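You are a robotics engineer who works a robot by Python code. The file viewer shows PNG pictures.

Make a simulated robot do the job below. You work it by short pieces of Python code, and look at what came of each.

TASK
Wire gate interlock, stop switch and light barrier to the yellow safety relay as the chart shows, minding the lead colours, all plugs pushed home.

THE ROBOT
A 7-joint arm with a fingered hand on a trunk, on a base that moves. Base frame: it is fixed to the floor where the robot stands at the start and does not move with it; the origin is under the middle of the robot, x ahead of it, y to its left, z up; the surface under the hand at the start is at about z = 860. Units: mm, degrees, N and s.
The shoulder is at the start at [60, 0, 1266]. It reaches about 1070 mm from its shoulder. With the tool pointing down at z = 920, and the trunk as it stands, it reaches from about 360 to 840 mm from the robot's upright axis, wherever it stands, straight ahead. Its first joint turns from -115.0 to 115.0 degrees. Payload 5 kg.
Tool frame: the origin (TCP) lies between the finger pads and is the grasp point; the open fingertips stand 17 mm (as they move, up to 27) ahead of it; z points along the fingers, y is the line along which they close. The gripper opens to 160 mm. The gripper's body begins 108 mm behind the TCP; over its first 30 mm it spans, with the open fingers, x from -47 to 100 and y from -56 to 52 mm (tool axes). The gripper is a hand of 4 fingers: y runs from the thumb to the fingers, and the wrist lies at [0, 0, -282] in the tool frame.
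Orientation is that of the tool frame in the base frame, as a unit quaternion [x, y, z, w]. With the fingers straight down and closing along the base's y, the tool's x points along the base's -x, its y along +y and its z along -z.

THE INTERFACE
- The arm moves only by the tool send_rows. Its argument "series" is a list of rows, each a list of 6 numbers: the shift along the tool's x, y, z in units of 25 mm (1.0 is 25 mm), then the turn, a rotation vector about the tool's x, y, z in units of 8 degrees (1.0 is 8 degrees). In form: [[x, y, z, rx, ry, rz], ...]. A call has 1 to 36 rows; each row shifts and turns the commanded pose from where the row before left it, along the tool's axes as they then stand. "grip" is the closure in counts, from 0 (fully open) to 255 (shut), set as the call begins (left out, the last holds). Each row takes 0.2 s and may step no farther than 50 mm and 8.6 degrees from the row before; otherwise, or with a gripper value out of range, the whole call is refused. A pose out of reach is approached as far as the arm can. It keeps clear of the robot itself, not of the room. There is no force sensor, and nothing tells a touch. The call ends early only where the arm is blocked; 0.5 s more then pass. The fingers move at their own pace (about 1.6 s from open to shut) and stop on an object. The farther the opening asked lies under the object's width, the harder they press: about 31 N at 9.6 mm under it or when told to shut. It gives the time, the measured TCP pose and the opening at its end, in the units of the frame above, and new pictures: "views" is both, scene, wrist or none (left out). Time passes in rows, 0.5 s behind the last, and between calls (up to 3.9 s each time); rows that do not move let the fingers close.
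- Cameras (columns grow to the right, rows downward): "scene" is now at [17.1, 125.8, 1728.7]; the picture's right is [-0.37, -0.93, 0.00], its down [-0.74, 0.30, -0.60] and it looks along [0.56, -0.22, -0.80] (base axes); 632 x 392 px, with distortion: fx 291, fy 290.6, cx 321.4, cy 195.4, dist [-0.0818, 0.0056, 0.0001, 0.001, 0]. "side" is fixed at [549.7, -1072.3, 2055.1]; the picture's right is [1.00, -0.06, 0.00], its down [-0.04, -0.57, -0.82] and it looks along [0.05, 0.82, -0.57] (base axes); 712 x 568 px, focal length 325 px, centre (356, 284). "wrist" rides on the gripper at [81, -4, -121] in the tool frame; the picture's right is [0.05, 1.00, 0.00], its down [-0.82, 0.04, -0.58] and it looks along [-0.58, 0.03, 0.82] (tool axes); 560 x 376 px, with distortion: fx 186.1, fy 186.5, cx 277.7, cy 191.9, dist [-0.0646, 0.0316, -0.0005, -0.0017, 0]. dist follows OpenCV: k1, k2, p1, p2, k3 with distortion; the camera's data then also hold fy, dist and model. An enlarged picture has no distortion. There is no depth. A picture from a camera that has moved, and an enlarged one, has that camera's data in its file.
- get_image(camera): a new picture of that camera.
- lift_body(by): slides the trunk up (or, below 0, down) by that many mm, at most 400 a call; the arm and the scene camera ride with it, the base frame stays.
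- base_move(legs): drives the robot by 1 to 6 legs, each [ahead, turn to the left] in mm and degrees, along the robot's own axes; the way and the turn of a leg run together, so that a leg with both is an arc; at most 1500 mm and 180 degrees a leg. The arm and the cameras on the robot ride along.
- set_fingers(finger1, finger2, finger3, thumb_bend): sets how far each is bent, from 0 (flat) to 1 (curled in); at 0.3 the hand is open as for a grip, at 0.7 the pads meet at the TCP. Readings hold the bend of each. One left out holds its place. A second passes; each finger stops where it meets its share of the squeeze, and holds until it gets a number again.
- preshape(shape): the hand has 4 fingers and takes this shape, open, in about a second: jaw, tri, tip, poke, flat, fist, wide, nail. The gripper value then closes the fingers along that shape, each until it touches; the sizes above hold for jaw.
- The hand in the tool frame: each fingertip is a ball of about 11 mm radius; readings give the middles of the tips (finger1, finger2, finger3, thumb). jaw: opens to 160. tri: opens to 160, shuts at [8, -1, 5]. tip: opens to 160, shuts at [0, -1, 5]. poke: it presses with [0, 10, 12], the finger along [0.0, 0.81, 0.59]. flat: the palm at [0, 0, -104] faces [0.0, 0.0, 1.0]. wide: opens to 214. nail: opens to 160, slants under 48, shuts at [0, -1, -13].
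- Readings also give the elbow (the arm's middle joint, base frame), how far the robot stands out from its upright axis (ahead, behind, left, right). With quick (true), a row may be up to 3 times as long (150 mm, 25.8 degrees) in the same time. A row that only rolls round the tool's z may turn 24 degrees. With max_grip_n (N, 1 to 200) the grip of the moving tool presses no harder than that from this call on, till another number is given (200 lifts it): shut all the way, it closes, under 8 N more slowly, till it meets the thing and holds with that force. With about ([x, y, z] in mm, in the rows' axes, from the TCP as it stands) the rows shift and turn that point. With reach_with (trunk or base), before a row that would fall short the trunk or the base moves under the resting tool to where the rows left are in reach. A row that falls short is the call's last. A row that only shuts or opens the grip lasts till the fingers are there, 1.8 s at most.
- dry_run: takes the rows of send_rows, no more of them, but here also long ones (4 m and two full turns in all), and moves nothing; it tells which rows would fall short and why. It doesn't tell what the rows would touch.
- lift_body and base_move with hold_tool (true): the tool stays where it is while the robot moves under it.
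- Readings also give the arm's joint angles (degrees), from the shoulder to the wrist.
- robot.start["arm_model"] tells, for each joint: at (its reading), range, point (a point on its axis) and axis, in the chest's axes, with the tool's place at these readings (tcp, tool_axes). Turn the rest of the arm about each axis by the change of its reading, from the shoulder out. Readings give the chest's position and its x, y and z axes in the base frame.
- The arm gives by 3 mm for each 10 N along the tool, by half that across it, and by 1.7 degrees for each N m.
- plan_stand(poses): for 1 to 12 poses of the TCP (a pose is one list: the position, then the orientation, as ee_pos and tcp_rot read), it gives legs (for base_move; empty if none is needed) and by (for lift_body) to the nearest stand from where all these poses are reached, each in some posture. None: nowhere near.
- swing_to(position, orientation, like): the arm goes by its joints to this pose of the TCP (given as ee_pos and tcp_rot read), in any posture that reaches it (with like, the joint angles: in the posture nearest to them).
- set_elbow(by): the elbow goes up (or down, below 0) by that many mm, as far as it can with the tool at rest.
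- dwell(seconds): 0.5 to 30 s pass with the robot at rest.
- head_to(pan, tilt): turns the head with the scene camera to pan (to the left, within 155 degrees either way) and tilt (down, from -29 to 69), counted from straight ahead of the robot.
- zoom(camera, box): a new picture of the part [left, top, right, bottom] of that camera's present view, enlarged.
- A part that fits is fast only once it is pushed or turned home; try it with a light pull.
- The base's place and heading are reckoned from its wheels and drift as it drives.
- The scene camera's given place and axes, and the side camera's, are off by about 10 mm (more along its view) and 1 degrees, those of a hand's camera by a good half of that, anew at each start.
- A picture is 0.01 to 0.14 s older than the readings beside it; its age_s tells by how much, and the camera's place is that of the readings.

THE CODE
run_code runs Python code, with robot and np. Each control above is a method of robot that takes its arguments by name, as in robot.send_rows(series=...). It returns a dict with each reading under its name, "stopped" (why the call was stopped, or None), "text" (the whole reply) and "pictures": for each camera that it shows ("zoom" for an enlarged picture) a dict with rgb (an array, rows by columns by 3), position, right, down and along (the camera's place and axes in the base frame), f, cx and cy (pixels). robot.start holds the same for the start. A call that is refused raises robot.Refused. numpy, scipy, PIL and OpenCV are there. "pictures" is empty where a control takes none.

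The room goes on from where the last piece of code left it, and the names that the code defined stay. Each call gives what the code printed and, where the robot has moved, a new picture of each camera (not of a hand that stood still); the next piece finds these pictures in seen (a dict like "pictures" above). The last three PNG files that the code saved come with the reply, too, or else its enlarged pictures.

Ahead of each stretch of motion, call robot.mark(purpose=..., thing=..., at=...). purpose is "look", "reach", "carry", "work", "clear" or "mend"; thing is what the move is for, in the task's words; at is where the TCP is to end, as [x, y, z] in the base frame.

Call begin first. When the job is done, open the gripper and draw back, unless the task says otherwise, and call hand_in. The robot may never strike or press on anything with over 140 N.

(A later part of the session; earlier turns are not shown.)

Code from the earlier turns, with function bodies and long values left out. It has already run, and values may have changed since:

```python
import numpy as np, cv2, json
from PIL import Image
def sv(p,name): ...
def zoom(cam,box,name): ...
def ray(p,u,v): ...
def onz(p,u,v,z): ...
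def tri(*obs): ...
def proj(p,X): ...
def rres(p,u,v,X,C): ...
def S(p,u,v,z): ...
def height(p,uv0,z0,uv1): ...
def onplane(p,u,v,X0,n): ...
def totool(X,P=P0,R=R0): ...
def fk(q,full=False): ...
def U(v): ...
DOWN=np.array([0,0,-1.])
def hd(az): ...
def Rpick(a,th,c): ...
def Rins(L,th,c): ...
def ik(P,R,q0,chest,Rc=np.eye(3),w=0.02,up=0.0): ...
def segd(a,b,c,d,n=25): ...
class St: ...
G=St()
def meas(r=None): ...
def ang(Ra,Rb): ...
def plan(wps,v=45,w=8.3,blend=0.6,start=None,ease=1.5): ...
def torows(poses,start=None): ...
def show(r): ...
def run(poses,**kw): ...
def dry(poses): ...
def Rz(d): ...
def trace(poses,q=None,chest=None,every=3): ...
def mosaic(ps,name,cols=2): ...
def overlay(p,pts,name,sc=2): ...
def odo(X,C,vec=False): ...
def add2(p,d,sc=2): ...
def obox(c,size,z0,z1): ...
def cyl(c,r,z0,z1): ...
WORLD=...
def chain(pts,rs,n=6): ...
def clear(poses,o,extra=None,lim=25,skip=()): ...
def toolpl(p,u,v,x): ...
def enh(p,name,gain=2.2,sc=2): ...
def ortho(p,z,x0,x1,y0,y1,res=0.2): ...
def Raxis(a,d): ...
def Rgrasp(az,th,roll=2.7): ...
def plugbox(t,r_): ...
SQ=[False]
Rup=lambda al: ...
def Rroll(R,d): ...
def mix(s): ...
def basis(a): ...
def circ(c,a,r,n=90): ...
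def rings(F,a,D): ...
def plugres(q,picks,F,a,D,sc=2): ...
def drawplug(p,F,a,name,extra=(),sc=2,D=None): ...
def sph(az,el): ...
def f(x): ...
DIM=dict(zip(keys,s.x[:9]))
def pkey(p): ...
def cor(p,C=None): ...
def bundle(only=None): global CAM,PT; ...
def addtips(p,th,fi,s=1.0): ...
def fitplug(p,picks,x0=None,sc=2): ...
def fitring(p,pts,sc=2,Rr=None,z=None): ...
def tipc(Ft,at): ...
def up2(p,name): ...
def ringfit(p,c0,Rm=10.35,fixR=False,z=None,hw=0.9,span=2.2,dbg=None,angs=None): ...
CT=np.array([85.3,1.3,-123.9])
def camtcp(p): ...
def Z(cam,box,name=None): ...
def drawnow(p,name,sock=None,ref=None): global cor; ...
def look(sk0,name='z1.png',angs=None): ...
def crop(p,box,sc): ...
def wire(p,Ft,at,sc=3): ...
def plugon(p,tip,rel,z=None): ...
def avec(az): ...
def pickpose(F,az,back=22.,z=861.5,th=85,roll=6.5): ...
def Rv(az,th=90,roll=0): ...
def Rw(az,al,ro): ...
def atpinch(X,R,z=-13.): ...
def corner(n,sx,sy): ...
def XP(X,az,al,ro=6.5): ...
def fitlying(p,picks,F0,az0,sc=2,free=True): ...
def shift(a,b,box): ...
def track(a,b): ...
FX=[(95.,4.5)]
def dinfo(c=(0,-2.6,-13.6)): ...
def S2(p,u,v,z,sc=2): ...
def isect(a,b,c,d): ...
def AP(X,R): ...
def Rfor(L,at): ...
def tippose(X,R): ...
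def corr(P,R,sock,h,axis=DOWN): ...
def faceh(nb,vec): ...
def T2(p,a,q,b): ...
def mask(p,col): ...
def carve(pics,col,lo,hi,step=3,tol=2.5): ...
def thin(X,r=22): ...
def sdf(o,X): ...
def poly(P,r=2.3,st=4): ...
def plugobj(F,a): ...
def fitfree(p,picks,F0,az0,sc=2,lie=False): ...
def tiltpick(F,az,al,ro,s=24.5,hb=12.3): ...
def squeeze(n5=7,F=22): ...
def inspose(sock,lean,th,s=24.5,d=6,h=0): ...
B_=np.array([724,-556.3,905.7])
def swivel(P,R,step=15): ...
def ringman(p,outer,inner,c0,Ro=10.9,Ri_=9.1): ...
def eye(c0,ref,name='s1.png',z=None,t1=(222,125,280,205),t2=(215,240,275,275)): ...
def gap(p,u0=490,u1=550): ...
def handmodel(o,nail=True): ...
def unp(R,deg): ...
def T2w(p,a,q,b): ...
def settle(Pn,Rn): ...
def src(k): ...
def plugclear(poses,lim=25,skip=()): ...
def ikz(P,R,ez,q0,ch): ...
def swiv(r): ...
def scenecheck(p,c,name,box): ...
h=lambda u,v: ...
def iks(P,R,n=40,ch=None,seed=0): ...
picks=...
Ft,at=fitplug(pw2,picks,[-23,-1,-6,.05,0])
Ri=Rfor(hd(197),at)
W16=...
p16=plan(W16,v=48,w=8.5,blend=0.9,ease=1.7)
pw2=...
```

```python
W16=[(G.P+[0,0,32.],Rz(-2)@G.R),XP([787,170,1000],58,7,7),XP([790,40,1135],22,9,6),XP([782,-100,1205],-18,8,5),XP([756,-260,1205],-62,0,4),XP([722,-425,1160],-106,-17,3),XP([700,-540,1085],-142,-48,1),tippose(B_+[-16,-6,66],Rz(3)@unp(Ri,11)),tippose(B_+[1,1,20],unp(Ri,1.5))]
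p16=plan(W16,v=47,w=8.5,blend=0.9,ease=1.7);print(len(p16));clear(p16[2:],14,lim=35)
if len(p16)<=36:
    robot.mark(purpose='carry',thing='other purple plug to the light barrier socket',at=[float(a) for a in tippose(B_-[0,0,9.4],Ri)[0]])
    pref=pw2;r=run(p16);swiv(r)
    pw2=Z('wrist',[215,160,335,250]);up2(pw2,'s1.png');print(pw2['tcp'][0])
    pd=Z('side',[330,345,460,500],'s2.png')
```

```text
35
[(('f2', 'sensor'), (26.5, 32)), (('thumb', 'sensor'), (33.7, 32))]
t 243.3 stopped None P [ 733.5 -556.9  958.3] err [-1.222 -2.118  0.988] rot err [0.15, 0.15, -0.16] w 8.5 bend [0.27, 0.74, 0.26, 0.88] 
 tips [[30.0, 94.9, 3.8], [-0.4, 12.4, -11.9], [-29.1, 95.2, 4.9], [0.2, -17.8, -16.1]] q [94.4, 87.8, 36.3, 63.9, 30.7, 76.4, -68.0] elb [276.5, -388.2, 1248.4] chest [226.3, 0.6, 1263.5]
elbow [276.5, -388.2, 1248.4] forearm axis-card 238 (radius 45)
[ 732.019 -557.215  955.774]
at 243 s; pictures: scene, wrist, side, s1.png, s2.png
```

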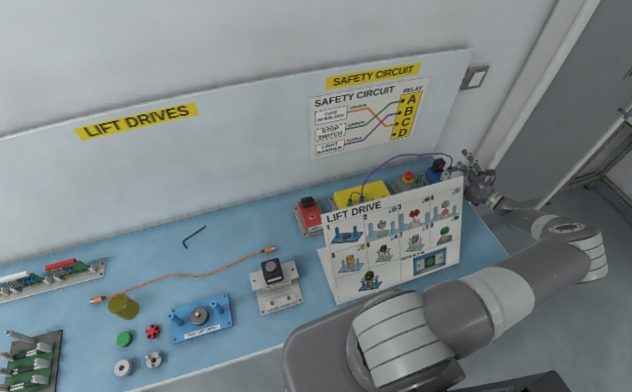

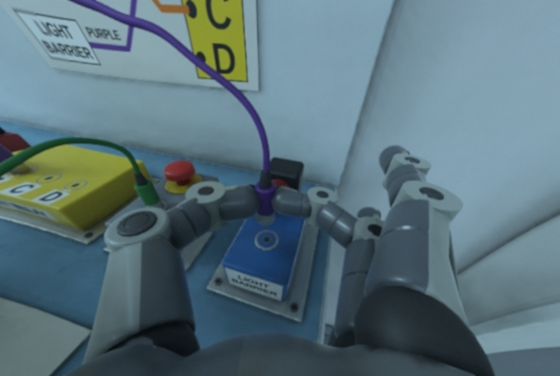

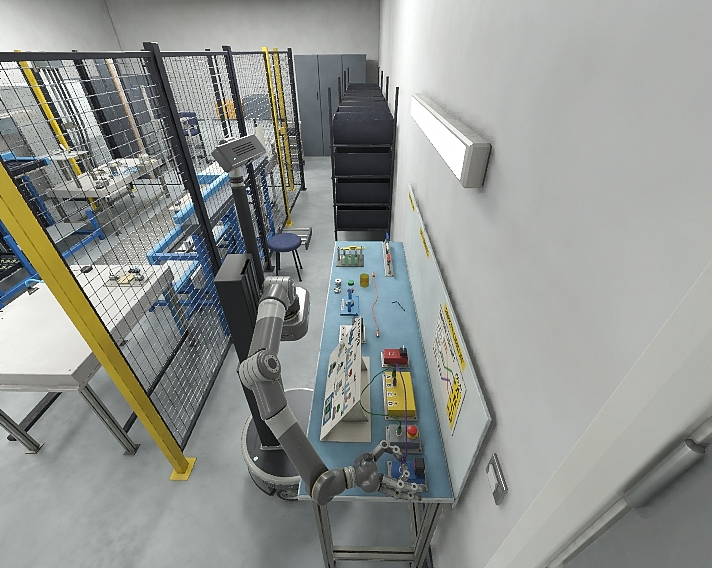

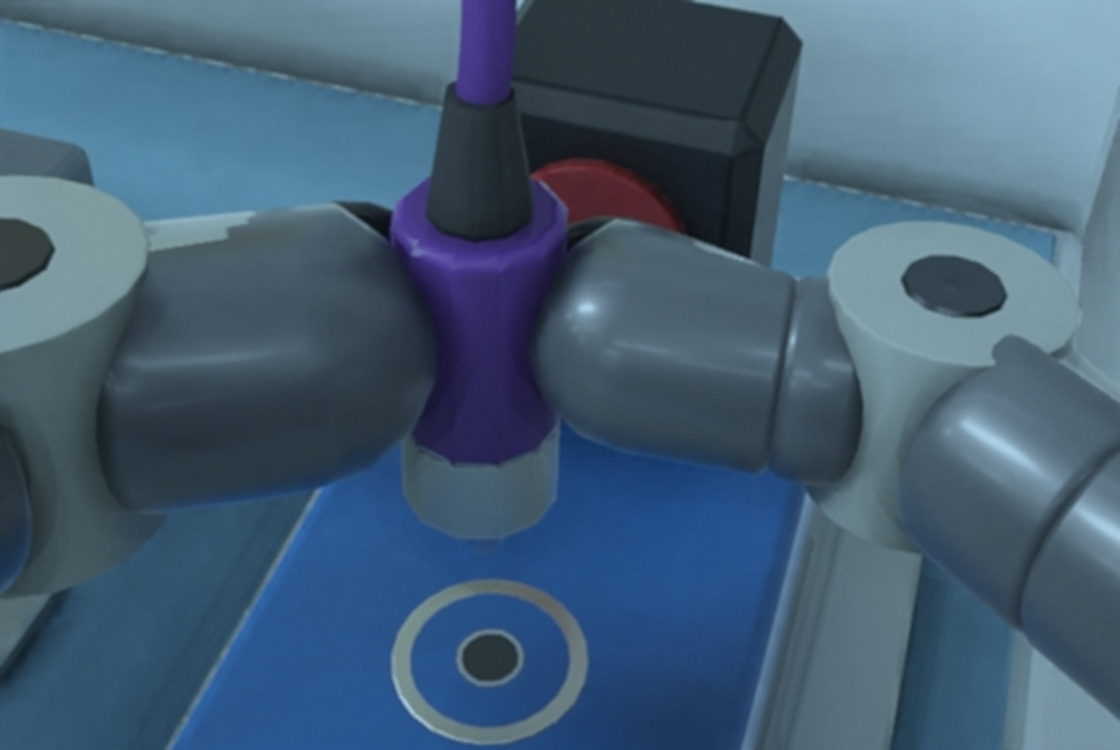

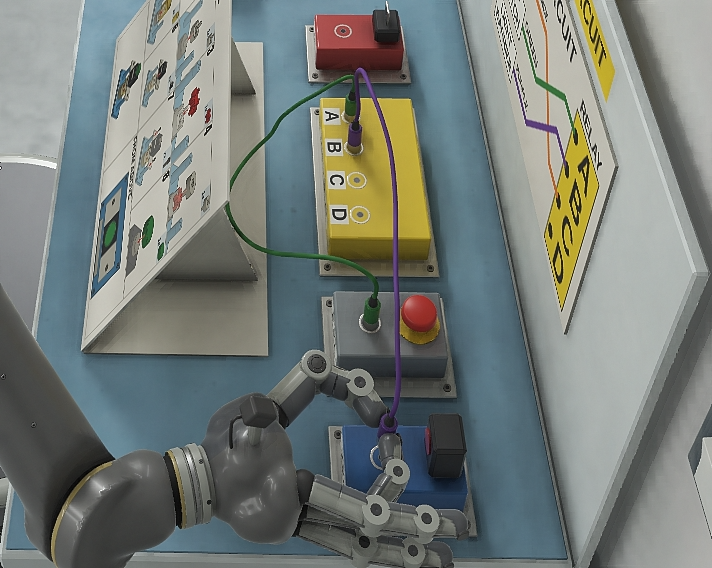

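```python
picks=dict(sil=[(390,225),(567,222),(402,455),(403,490),(559,440),(556,490)],junc=[(415,445),(455,463),(500,463),(538,449)],front=[(420,520),(456,537),(498,537),(536,521)],back=[(413,257),(452,272),(502,272),(545,258)],rel=[(482,107)],rel0=[(479,241)],pin=[(481,552)])
Ft,at=fitplug(pw2,picks,[-23,-1,-6,.05,0]);dinfo((0,-2.7,-14))
P,R=pw2['tcp'];cg,*i_=ringfit(pw2,S2(pw2,490,658,905.7),Rm=10.0,fixR=True);print('blue',cg,i_)
print('pin centre - socket',P+R@tipc(Ft,at)-cg,'axis',(R@at).round(3).tolist());drawnow(pw2,'s1.png',cg)
def overlay(cam,box,c,d,name,P,R):
    ps=Z(cam,box);q_=cor(ps);im=ps['rgb'].copy();d=np.array(d,float)
    for k,(c_,r_) in rings(P+R@Ft,R@at,DIM).items():
        for u,v in proj(q_,circ(c_,R@at,r_,30))+d: cv2.circle(im,(int(round(u)),int(round(v))),1,(255,0,0),-1)
    for u,v in proj(q_,circ(c,DOWN,10,50))+d: cv2.circle(im,(int(round(u)),int(round(v))),1,(0,255,255),-1)
    Image.fromarray(np.hstack([im,ps['rgb']])).save(name);return ps
pg=overlay('side',[398,456,412,474],cg,(0,0),'s2.png',P,R)
pd=Z('side',[370,350,440,480]);ps2=Z('scene',[345,135,470,215],'s3.png')
X=carve([pd,ps2],'purple',(660,-570,930),(830,-190,1150),step=3,tol=1.8);pc_=thin(X[np.argsort(X[:,1])],25);print(pc_.round(0).tolist())
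```

```text
F tool [-23.193  -1.663  -7.007] axis [-0.998, 0.015, 0.061] theta 86.5 at x=0 [ 0.    -2.008 -8.431] rms 0.07
s -23.6 d [0.4 0.7 5.5]
blue [ 720.494 -558.568  906.665] [10.0, 78, 0.048]
pin centre - socket [ 1.951  1.366 19.924] axis [-0.032, 0.001, -1.0]
[[725.0, -558.0, 970.0], [729.0, -554.0, 1004.0], [732.0, -538.0, 1027.0], [733.0, -517.0, 1041.0], [737.0, -492.0, 1053.0], [740.0, -467.0, 1059.0], [744.0, -445.0, 1062.0], [747.0, -422.0, 1065.0], [751.0, -400.0, 1068.0], [752.0, -376.0, 1077.0], [713.0, -362.0, 1117.0], [752.0, -353.0, 1084.0], [721.0, -341.0, 1118.0], [749.0, -328.0, 1092.0], [724.0, -317.0, 1122.0], [748.0, -306.0, 1089.0], [739.0, -302.0, 1105.0], [727.0, -295.0, 1121.0], [743.0, -284.0, 1092.0], [732.0, -277.0, 1107.0], [749.0, -270.0, 1072.0], [740.0, -261.0, 1086.0], [752.0, -253.0, 1055.0], [743.0, -244.0, 1068.0], [756.0, -237.0, 1031.0], [765.0, -233.0, 1000.0], [774.0, -233.0, 970.0], [781.0, -235.0, 941.0], [745.0, -228.0, 1048.0], [747.0, -217.0, 1024.0], [751.0, -214.0, 991.0], [747.0, -216.0, 936.0], [749.0, -213.0, 970.0], [745.0, -211.0, 1006.0]]
at 243 s; pictures: s1.png, s2.png, s3.png
```

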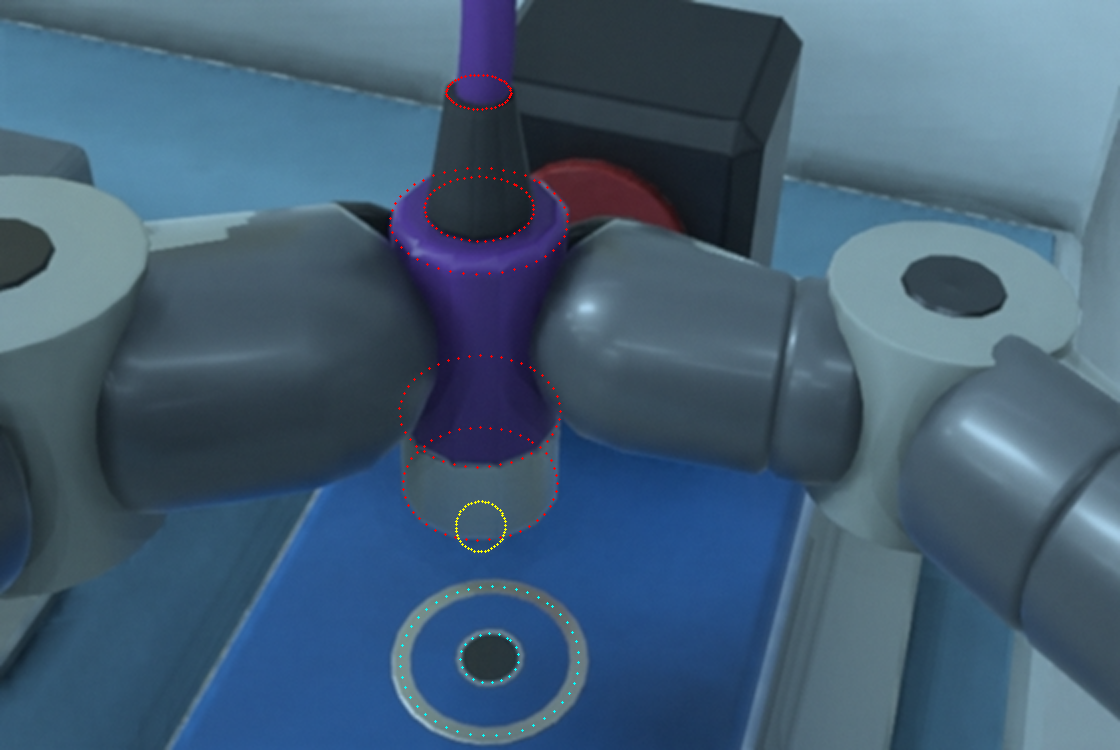

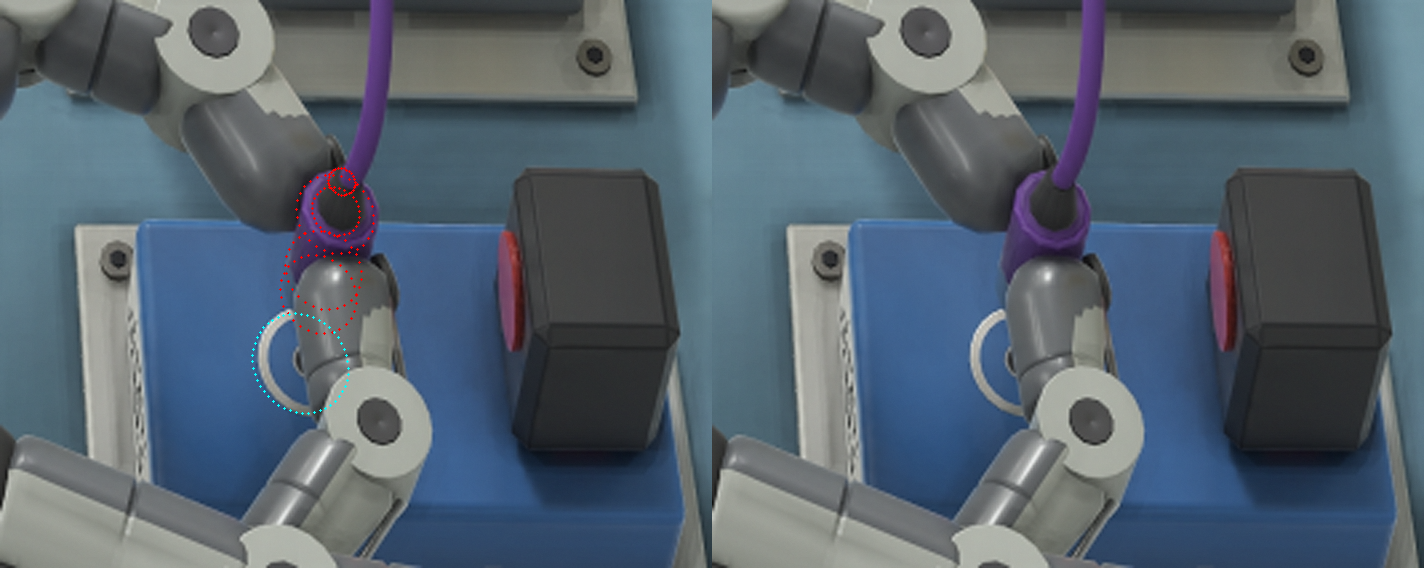

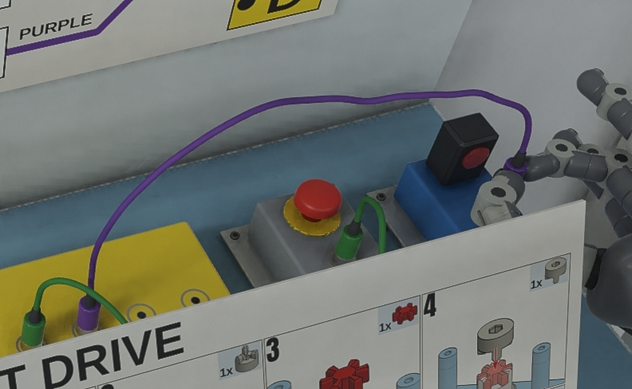

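```python
vd=U(Ft-CT);Ft=Ft-vd*1.5;print('pin centre - socket',P+R@tipc(Ft,at)-cg)
axw=np.array([-0.015,0,-1.])
Pq,Rq_=corr(P,R,cg,3.0,axis=axw);print(Pq-G.P,ang(G.R,Rq_))
Pz,Rz_=corr(P,R,cg,-9.4,axis=axw);clear([(Pz+(P-G.P),Rz_)],14,lim=25)
r=run(plan([(Pq,Rq_)],v=5,w=1.5,blend=0,ease=0.8))
def eye(c0,ref,name='s1.png',box=(215,150,335,240),t1=(222,125,280,205),t2=(215,240,275,275)):
    p=Z('wrist',list(box));P,R=p['tcp']
    c,*i_=ringfit(p,c0,Rm=10.0,fixR=True)
    off=P+R@tipc(Ft,at)-c
    print('plug shift px',shift(ref,p,t1),shift(ref,p,t2),'sock',c,i_,'pin centre off',off.round(2).tolist(),'face h %.1f'%((P+R@Ft-c)[2]),'cam-cmd',(P-G.P).round(1))
    drawnow(p,name,c);return p,c,off
bx=(215,160,335,250);T1=(215,60,265,140);T2_=(208,205,275,250)
pw4,cg,off=eye(cg,pw2,box=bx,t1=T1,t2=T2_)
pg=overlay('side',[398,456,412,474],cg,(10,0),'s2.png',*pw4['tcp'])
```

```text
pin centre - socket [ 0.99   1.082 21.039]
[ -1.455  -1.061 -15.275] 0.9474591524476086
[(('f2', 'bluebox'), (11.6, 0)), (('thumb', 'bluebox'), (11.7, 0)), (('block', 'table'), (12.9, 0))]
t 244.5 stopped None P [ 732.1 -557.1  943.9] err [-1.167 -1.257  1.863] rot err [-0.19, 0.15, -0.32] w 8.5 bend [0.27, 0.74, 0.26, 0.88] 
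 tips [[30.0, 94.9, 3.8], [-0.4, 12.4, -11.9], [-29.1, 95.2, 4.9], [0.2, -17.8, -16.1]] q [94.0, 90.4, 36.4, 61.3, 29.8, 77.8, -69.4] elb [282.6, -388.3, 1228.1] chest [226.4, 0.5, 1263.5]
plug shift px (0.0, 0.0, 0.98) (0.0, -0.25, 0.99) sock [ 721.125 -558.307  906.383] [10.0, 65, 0.045] pin centre off [1.04, 0.16, 6.43] face h 13.2 cam-cmd [-1.  -1.8 -1. ]
at 245 s; pictures: scene, wrist, side, s1.png, s2.png
```

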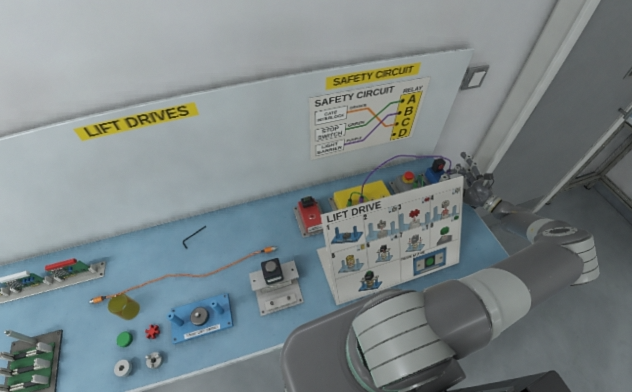

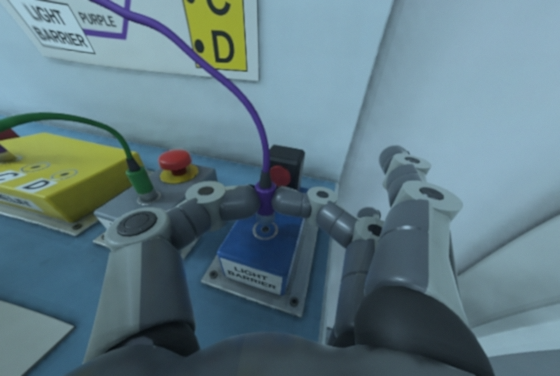

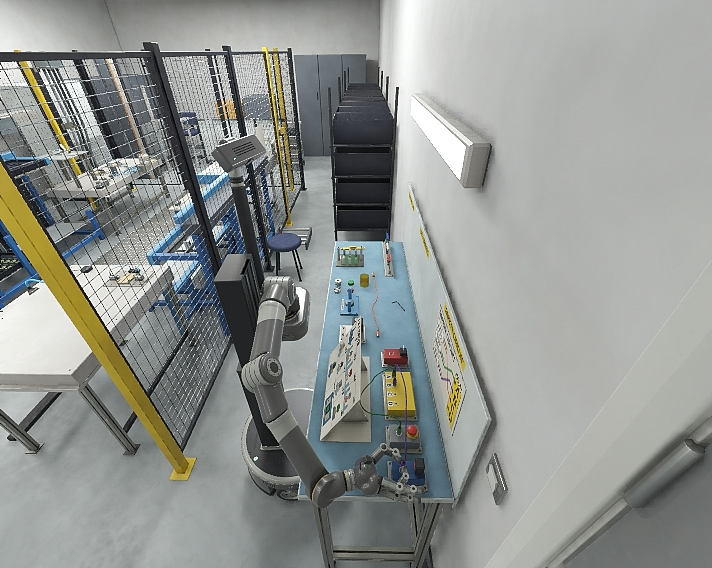

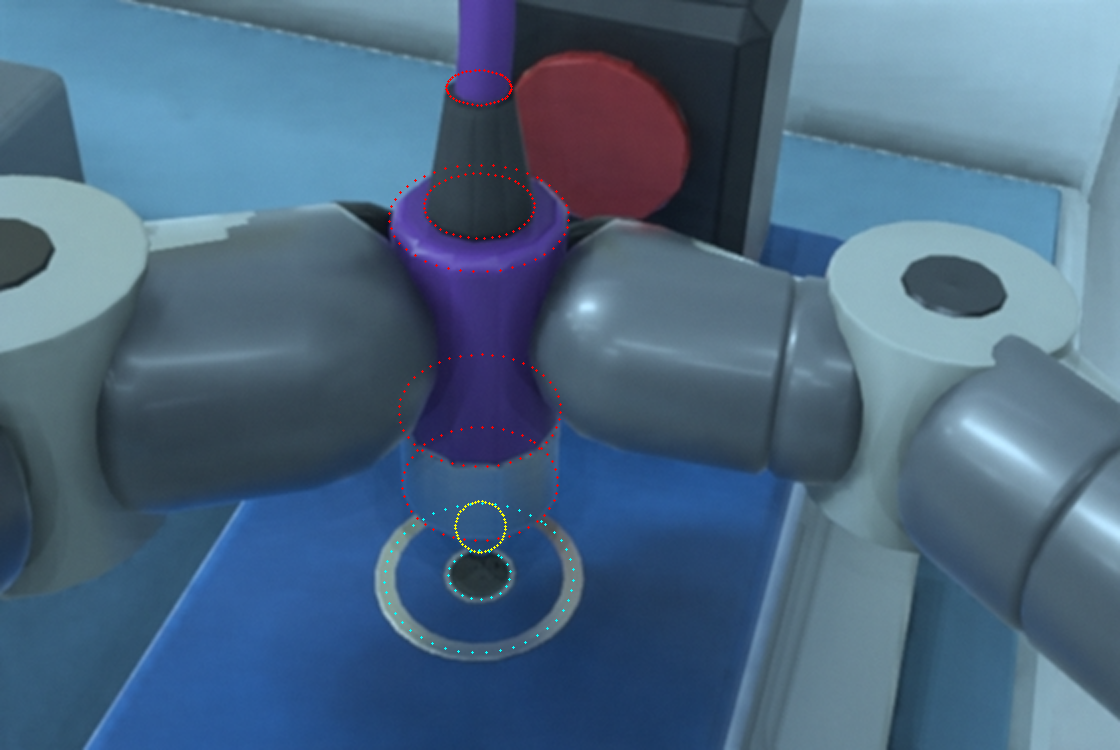

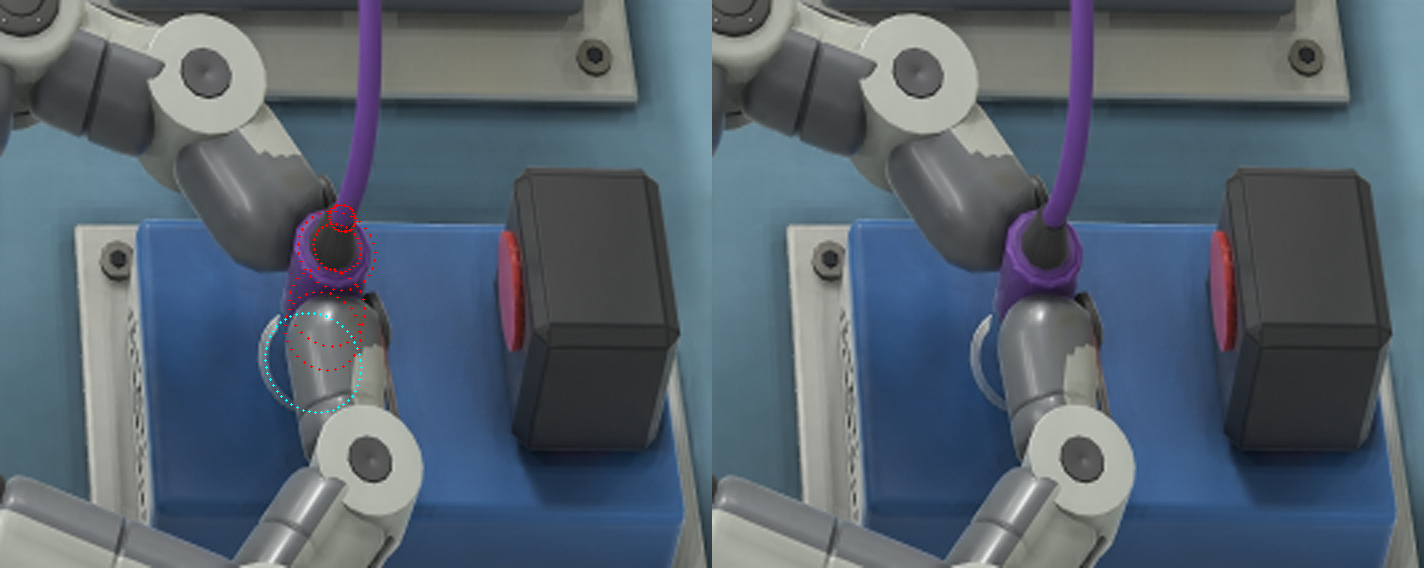

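```python
robot.mark(purpose='work',thing='purple plug into the light barrier socket',at=[float(a) for a in G.P-[0,0,13]])
P0=G.P+np.array([-0.8,-0.2,0])
r=run([(P0-[0,0,z],G.R) for z in (1.5,3.6,5.7,7.8,9.9)],max_grip_n=30)
pw4,cg,off=eye(cg,pw2,box=bx,t1=T1,t2=T2_)
```

```text
t 245.7 stopped None P [ 732.5 -556.4  933.4] err [ 0.033 -0.357  1.263] rot err [-0.1, 0.08, -0.23] w 5.6 bend [0.27, 0.74, 0.26, 0.58] 
 tips [[30.0, 94.9, 3.8], [-0.4, 12.4, -11.9], [-29.1, 95.2, 4.9], [0.5, -18.6, -14.6]] q [93.6, 91.6, 36.2, 59.9, 29.5, 78.3, -69.7] elb [285.3, -391.7, 1221.9] chest [226.1, 1.0, 1263.6]
plug shift px (4.0, -5.0, 0.98) (2.75, -4.75, 0.92) sock [ 720.877 -558.206  906.325] [10.0, 58, 0.05] pin centre off [1.09, 0.56, -2.22] face h 4.6 cam-cmd [-0.4 -1.2  0.2]
at 246 s; pictures: scene, wrist, side, s1.png
```

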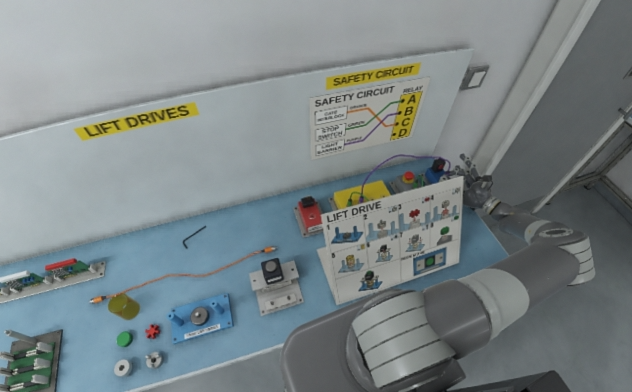

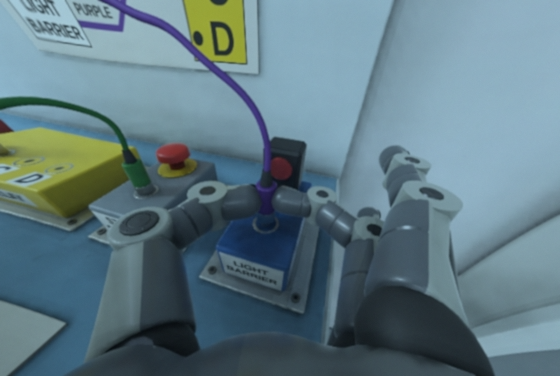

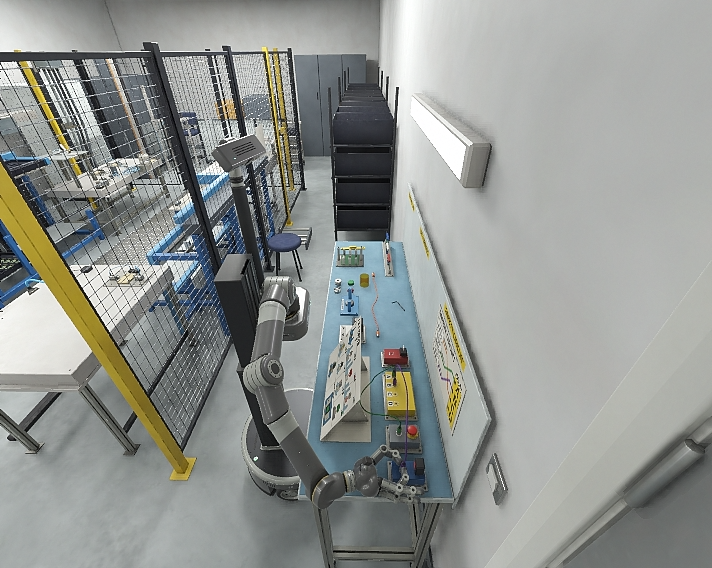

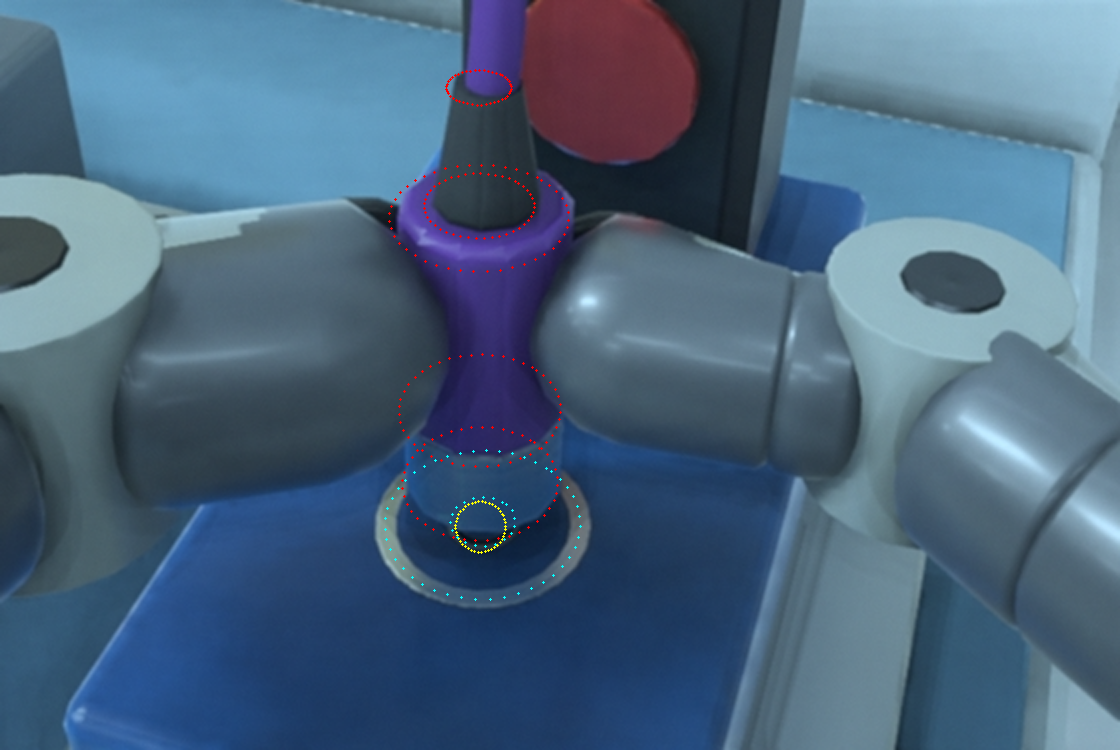

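```python
r=run([(G.P-[0,0,z],G.R) for z in (2,4,6,8,9.7)])
pw5=Z('wrist',list(bx));up2(pw5,'s1.png');pz=Z('wrist',[245,200,290,235]);up2(pz,'s2.png');print(gap(pz,470,540));print('cam-cmd',pz['tcp'][0]-G.P)
print(shift(pw4,pw5,T1),shift(pw4,pw5,T2_))
```

```text
t 247.0 stopped None P [ 731.5 -557.8  927.8] err [-0.967 -1.757  5.363] rot err [-0.17, -0.01, -0.32] w 5.6 bend [0.27, 0.74, 0.26, 0.58] 
 tips [[30.0, 94.9, 3.8], [-0.4, 12.4, -11.9], [-29.1, 95.2, 4.9], [0.4, -16.7, -14.3]] q [93.3, 92.6, 36.1, 58.9, 29.2, 78.7, -70.0] elb [285.1, -384.6, 1213.6] chest [224.4, -0.5, 1263.2]
[(500, -1.4), (508, -9.0), (545, 9.7), (583, 2.8), (590, -12.6)]
cam-cmd [-1.582 -1.691  3.548]
(-0.75, -1.5, 0.94) (0.75, -1.25, 0.92)
at 247 s; pictures: scene, wrist, side, s1.png, s2.png
```

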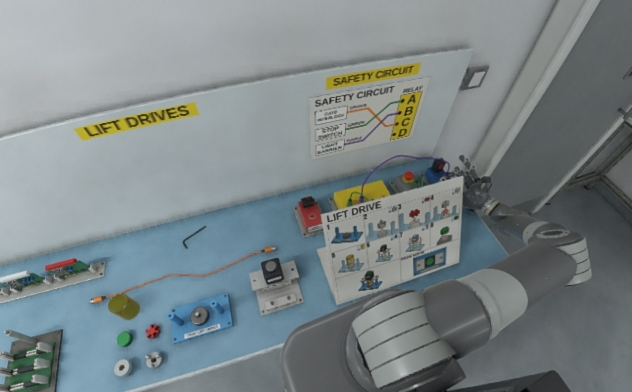

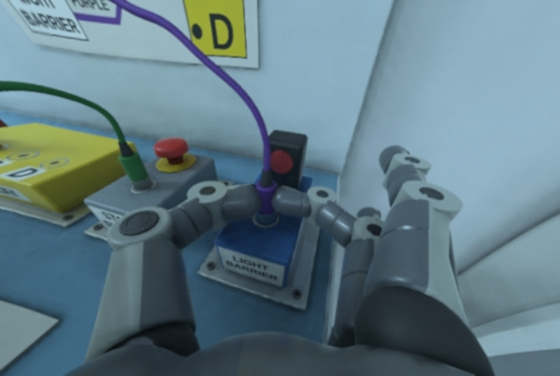

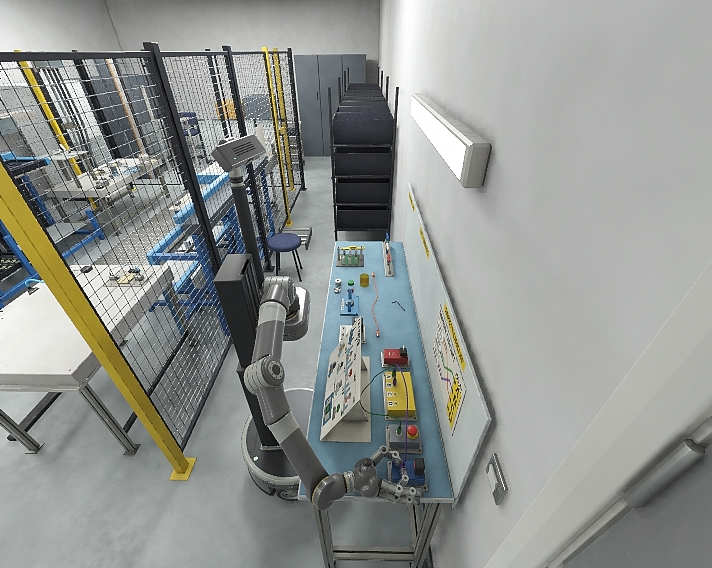

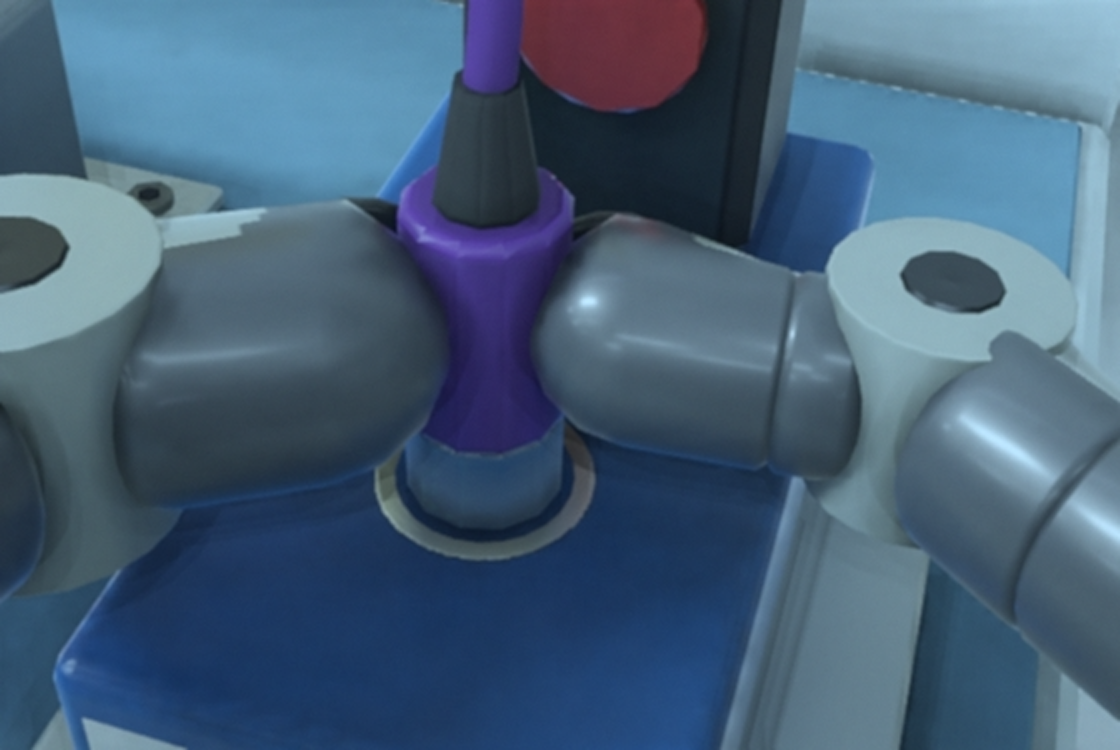

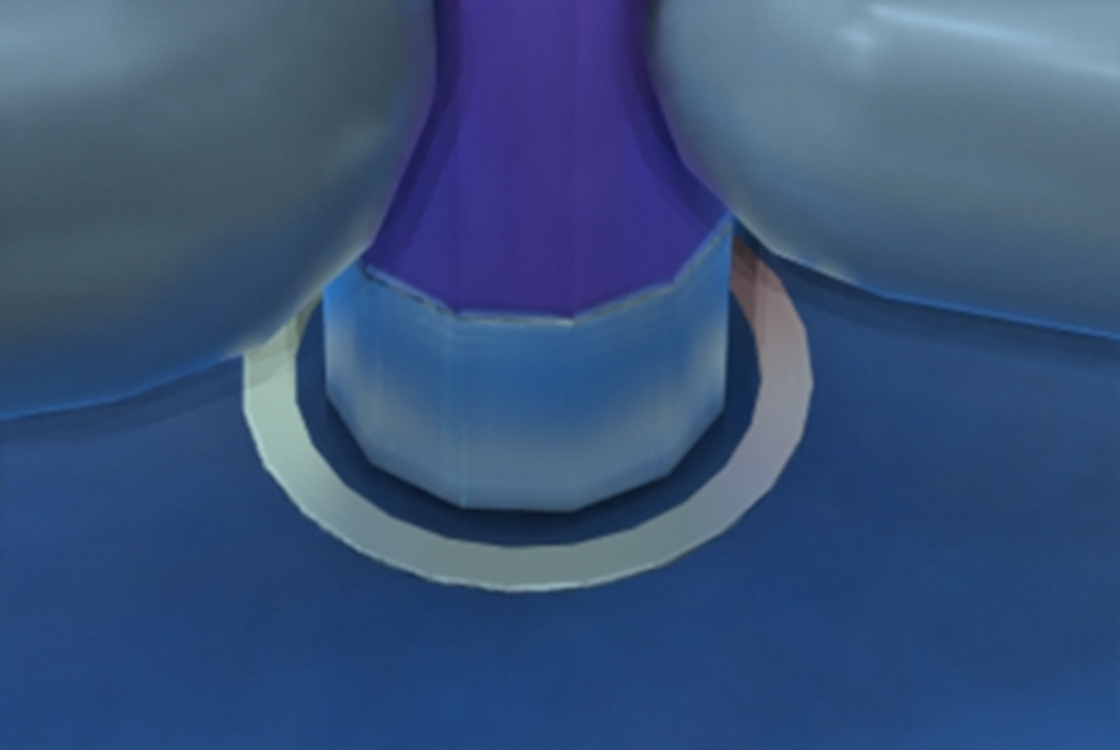

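```python
Ph=G.P.copy();r=run([(Ph-[0,0,z],G.R) for z in (1.2,2.3)])
pz1=Z('wrist',[245,200,290,235]);print(gap(pz1,470,540));up2(pz1,'s1.png');print('cam-cmd',pz1['tcp'][0]-G.P)
```

```text
t 247.5 stopped None P [ 731.1 -558.1  927.5] err [-1.367 -2.057  7.363] rot err [-0.17, -0.01, -0.32] w 5.6 bend [0.27, 0.74, 0.26, 0.58] 
 tips [[30.0, 94.9, 3.8], [-0.4, 12.4, -11.9], [-29.1, 95.2, 4.9], [0.0, -18.4, -14.5]] q [93.3, 92.7, 36.1, 58.5, 29.1, 79.0, -69.9] elb [285.5, -387.4, 1215.6] chest [224.2, -0.2, 1263.3]
[(483, -1.9), (490, -2.0), (501, -7.7), (510, 1.5), (530, 11.2), (567, 4.0), (574, -14.9)]
cam-cmd [-2.028 -1.942  5.654]
at 248 s; pictures: scene, wrist, side, s1.png
```

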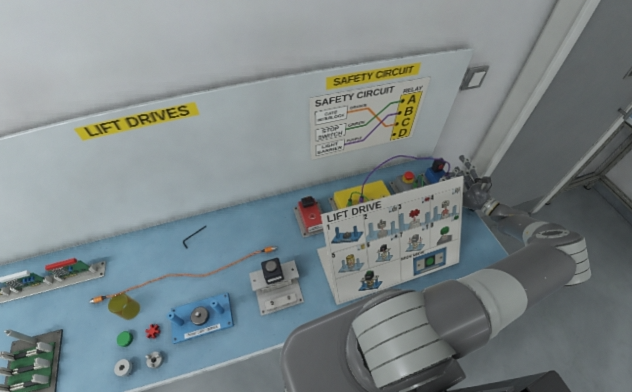

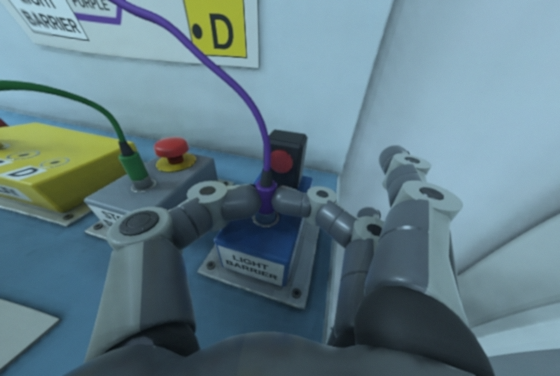

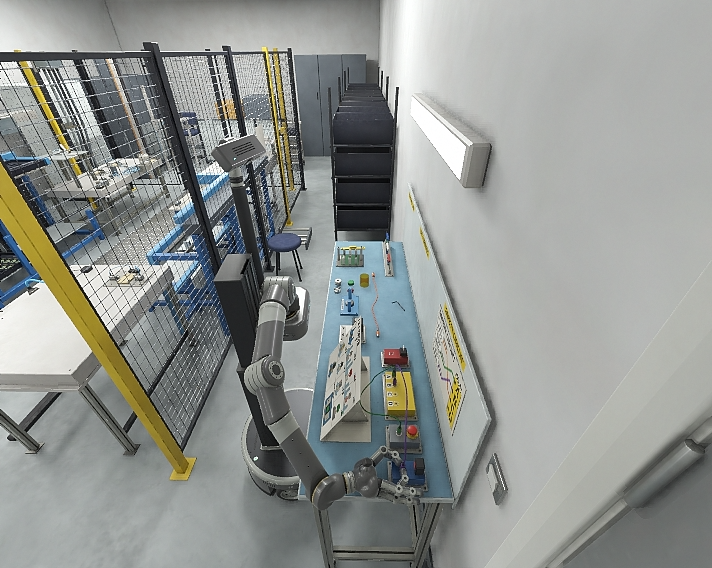

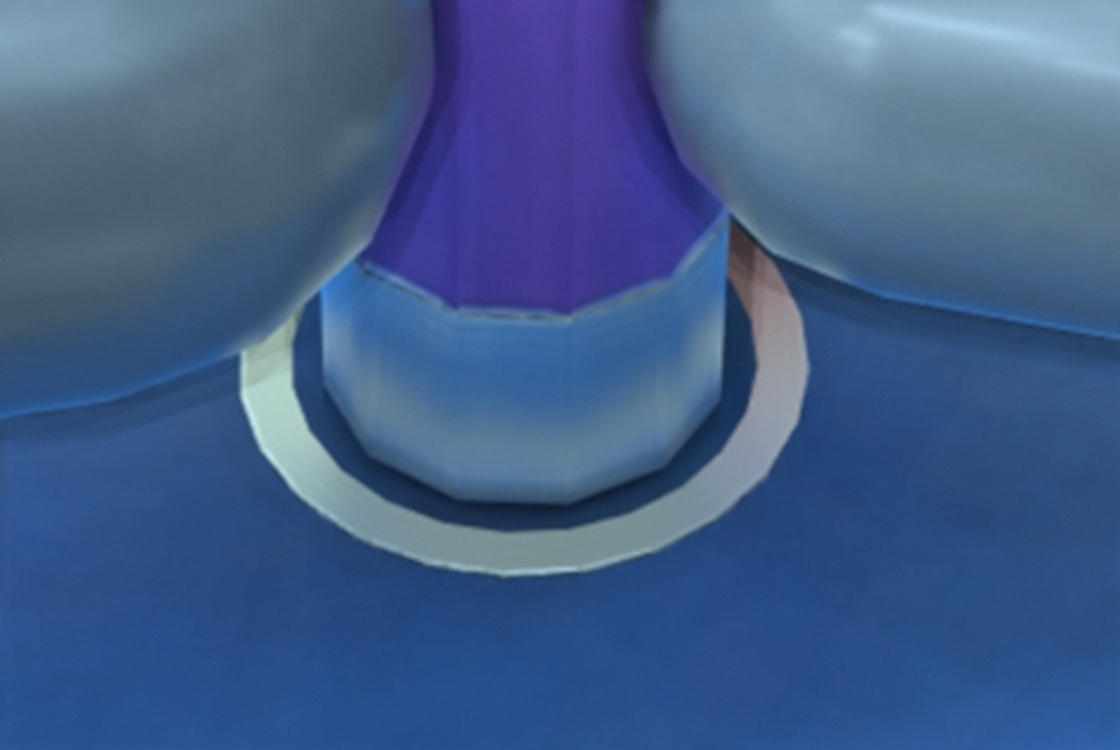

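```python
Ph=G.P.copy();r=run([(Ph+[-0.2,0,4],G.R),(Ph+[-0.4,0,8],G.R)])
pz2=Z('wrist',[245,200,290,235]);print(gap(pz2,470,540));up2(pz2,'s1.png');print('cam-cmd',pz2['tcp'][0]-G.P)
pd=Z('side',[370,350,440,480],'s2.png');ps2=Z('scene',[345,135,470,215]);pwc=Z('wrist',[0,0,330,230])
X=carve([pd,ps2],'purple',(660,-570,930),(830,-190,1150),step=3,tol=1.2);pc_=thin(X[np.argsort(X[:,1])],25);print(pc_.round(0).tolist())
X=carve([pd,ps2,pwc],'purple',(660,-570,930),(830,-190,1150),step=3,tol=1.8);print(thin(X[np.argsort(X[:,1])],25).round(0).tolist())
ps=Z('scene',[80,215,300,330]);up2(ps,'s3.png')
```

```text
t 248.3 stopped None P [ 731.  -558.1  928. ] err [-1.067 -2.057 -0.137] rot err [-0.19, 0.23, -0.14] w 5.5 bend [0.27, 0.74, 0.26, 0.58] 
 tips [[30.0, 94.9, 3.8], [-0.4, 12.4, -11.9], [-29.1, 95.2, 4.9], [0.0, -18.4, -14.5]] q [93.5, 92.3, 36.0, 59.2, 29.2, 78.6, -69.9] elb [283.7, -387.5, 1214.3] chest [227.5, -0.4, 1262.7]
[(333, -1.5), (488, -2.0), (496, -2.0), (506, -7.6), (514, 1.5), (535, 12.5), (572, 5.8), (579, -15.5)]
cam-cmd [-1.329 -0.98  -2.646]
[[724.0, -558.0, 943.0], [728.0, -553.0, 979.0], [731.0, -536.0, 1000.0], [733.0, -515.0, 1014.0], [738.0, -492.0, 1026.0], [742.0, -468.0, 1033.0], [747.0, -445.0, 1039.0], [752.0, -423.0, 1042.0], [756.0, -401.0, 1049.0], [758.0, -380.0, 1060.0], [759.0, -354.0, 1071.0], [716.0, -352.0, 1107.0], [756.0, -330.0, 1081.0], [723.0, -329.0, 1112.0], [727.0, -307.0, 1118.0], [752.0, -306.0, 1087.0], [754.0, -290.0, 1078.0], [735.0, -286.0, 1109.0], [746.0, -277.0, 1089.0], [755.0, -268.0, 1066.0], [745.0, -261.0, 1082.0], [758.0, -248.0, 1046.0], [748.0, -247.0, 1066.0], [766.0, -239.0, 1017.0], [775.0, -237.0, 982.0], [786.0, -239.0, 943.0], [782.0, -238.0, 960.0], [750.0, -231.0, 1045.0], [758.0, -224.0, 1007.0],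 [747.0, -218.0, 1025.0], [746.0, -216.0, 936.0], [748.0, -212.0, 998.0], [750.0, -214.0, 970.0]]
[[721.0, -557.0, 937.0], [726.0, -556.0, 967.0], [729.0, -543.0, 994.0], [732.0, -523.0, 1009.0], [736.0, -502.0, 1022.0], [740.0, -477.0, 1030.0], [745.0, -458.0, 1034.0]]
at 248 s; pictures: scene, wrist, side, s1.png, s2.png, s3.png
```

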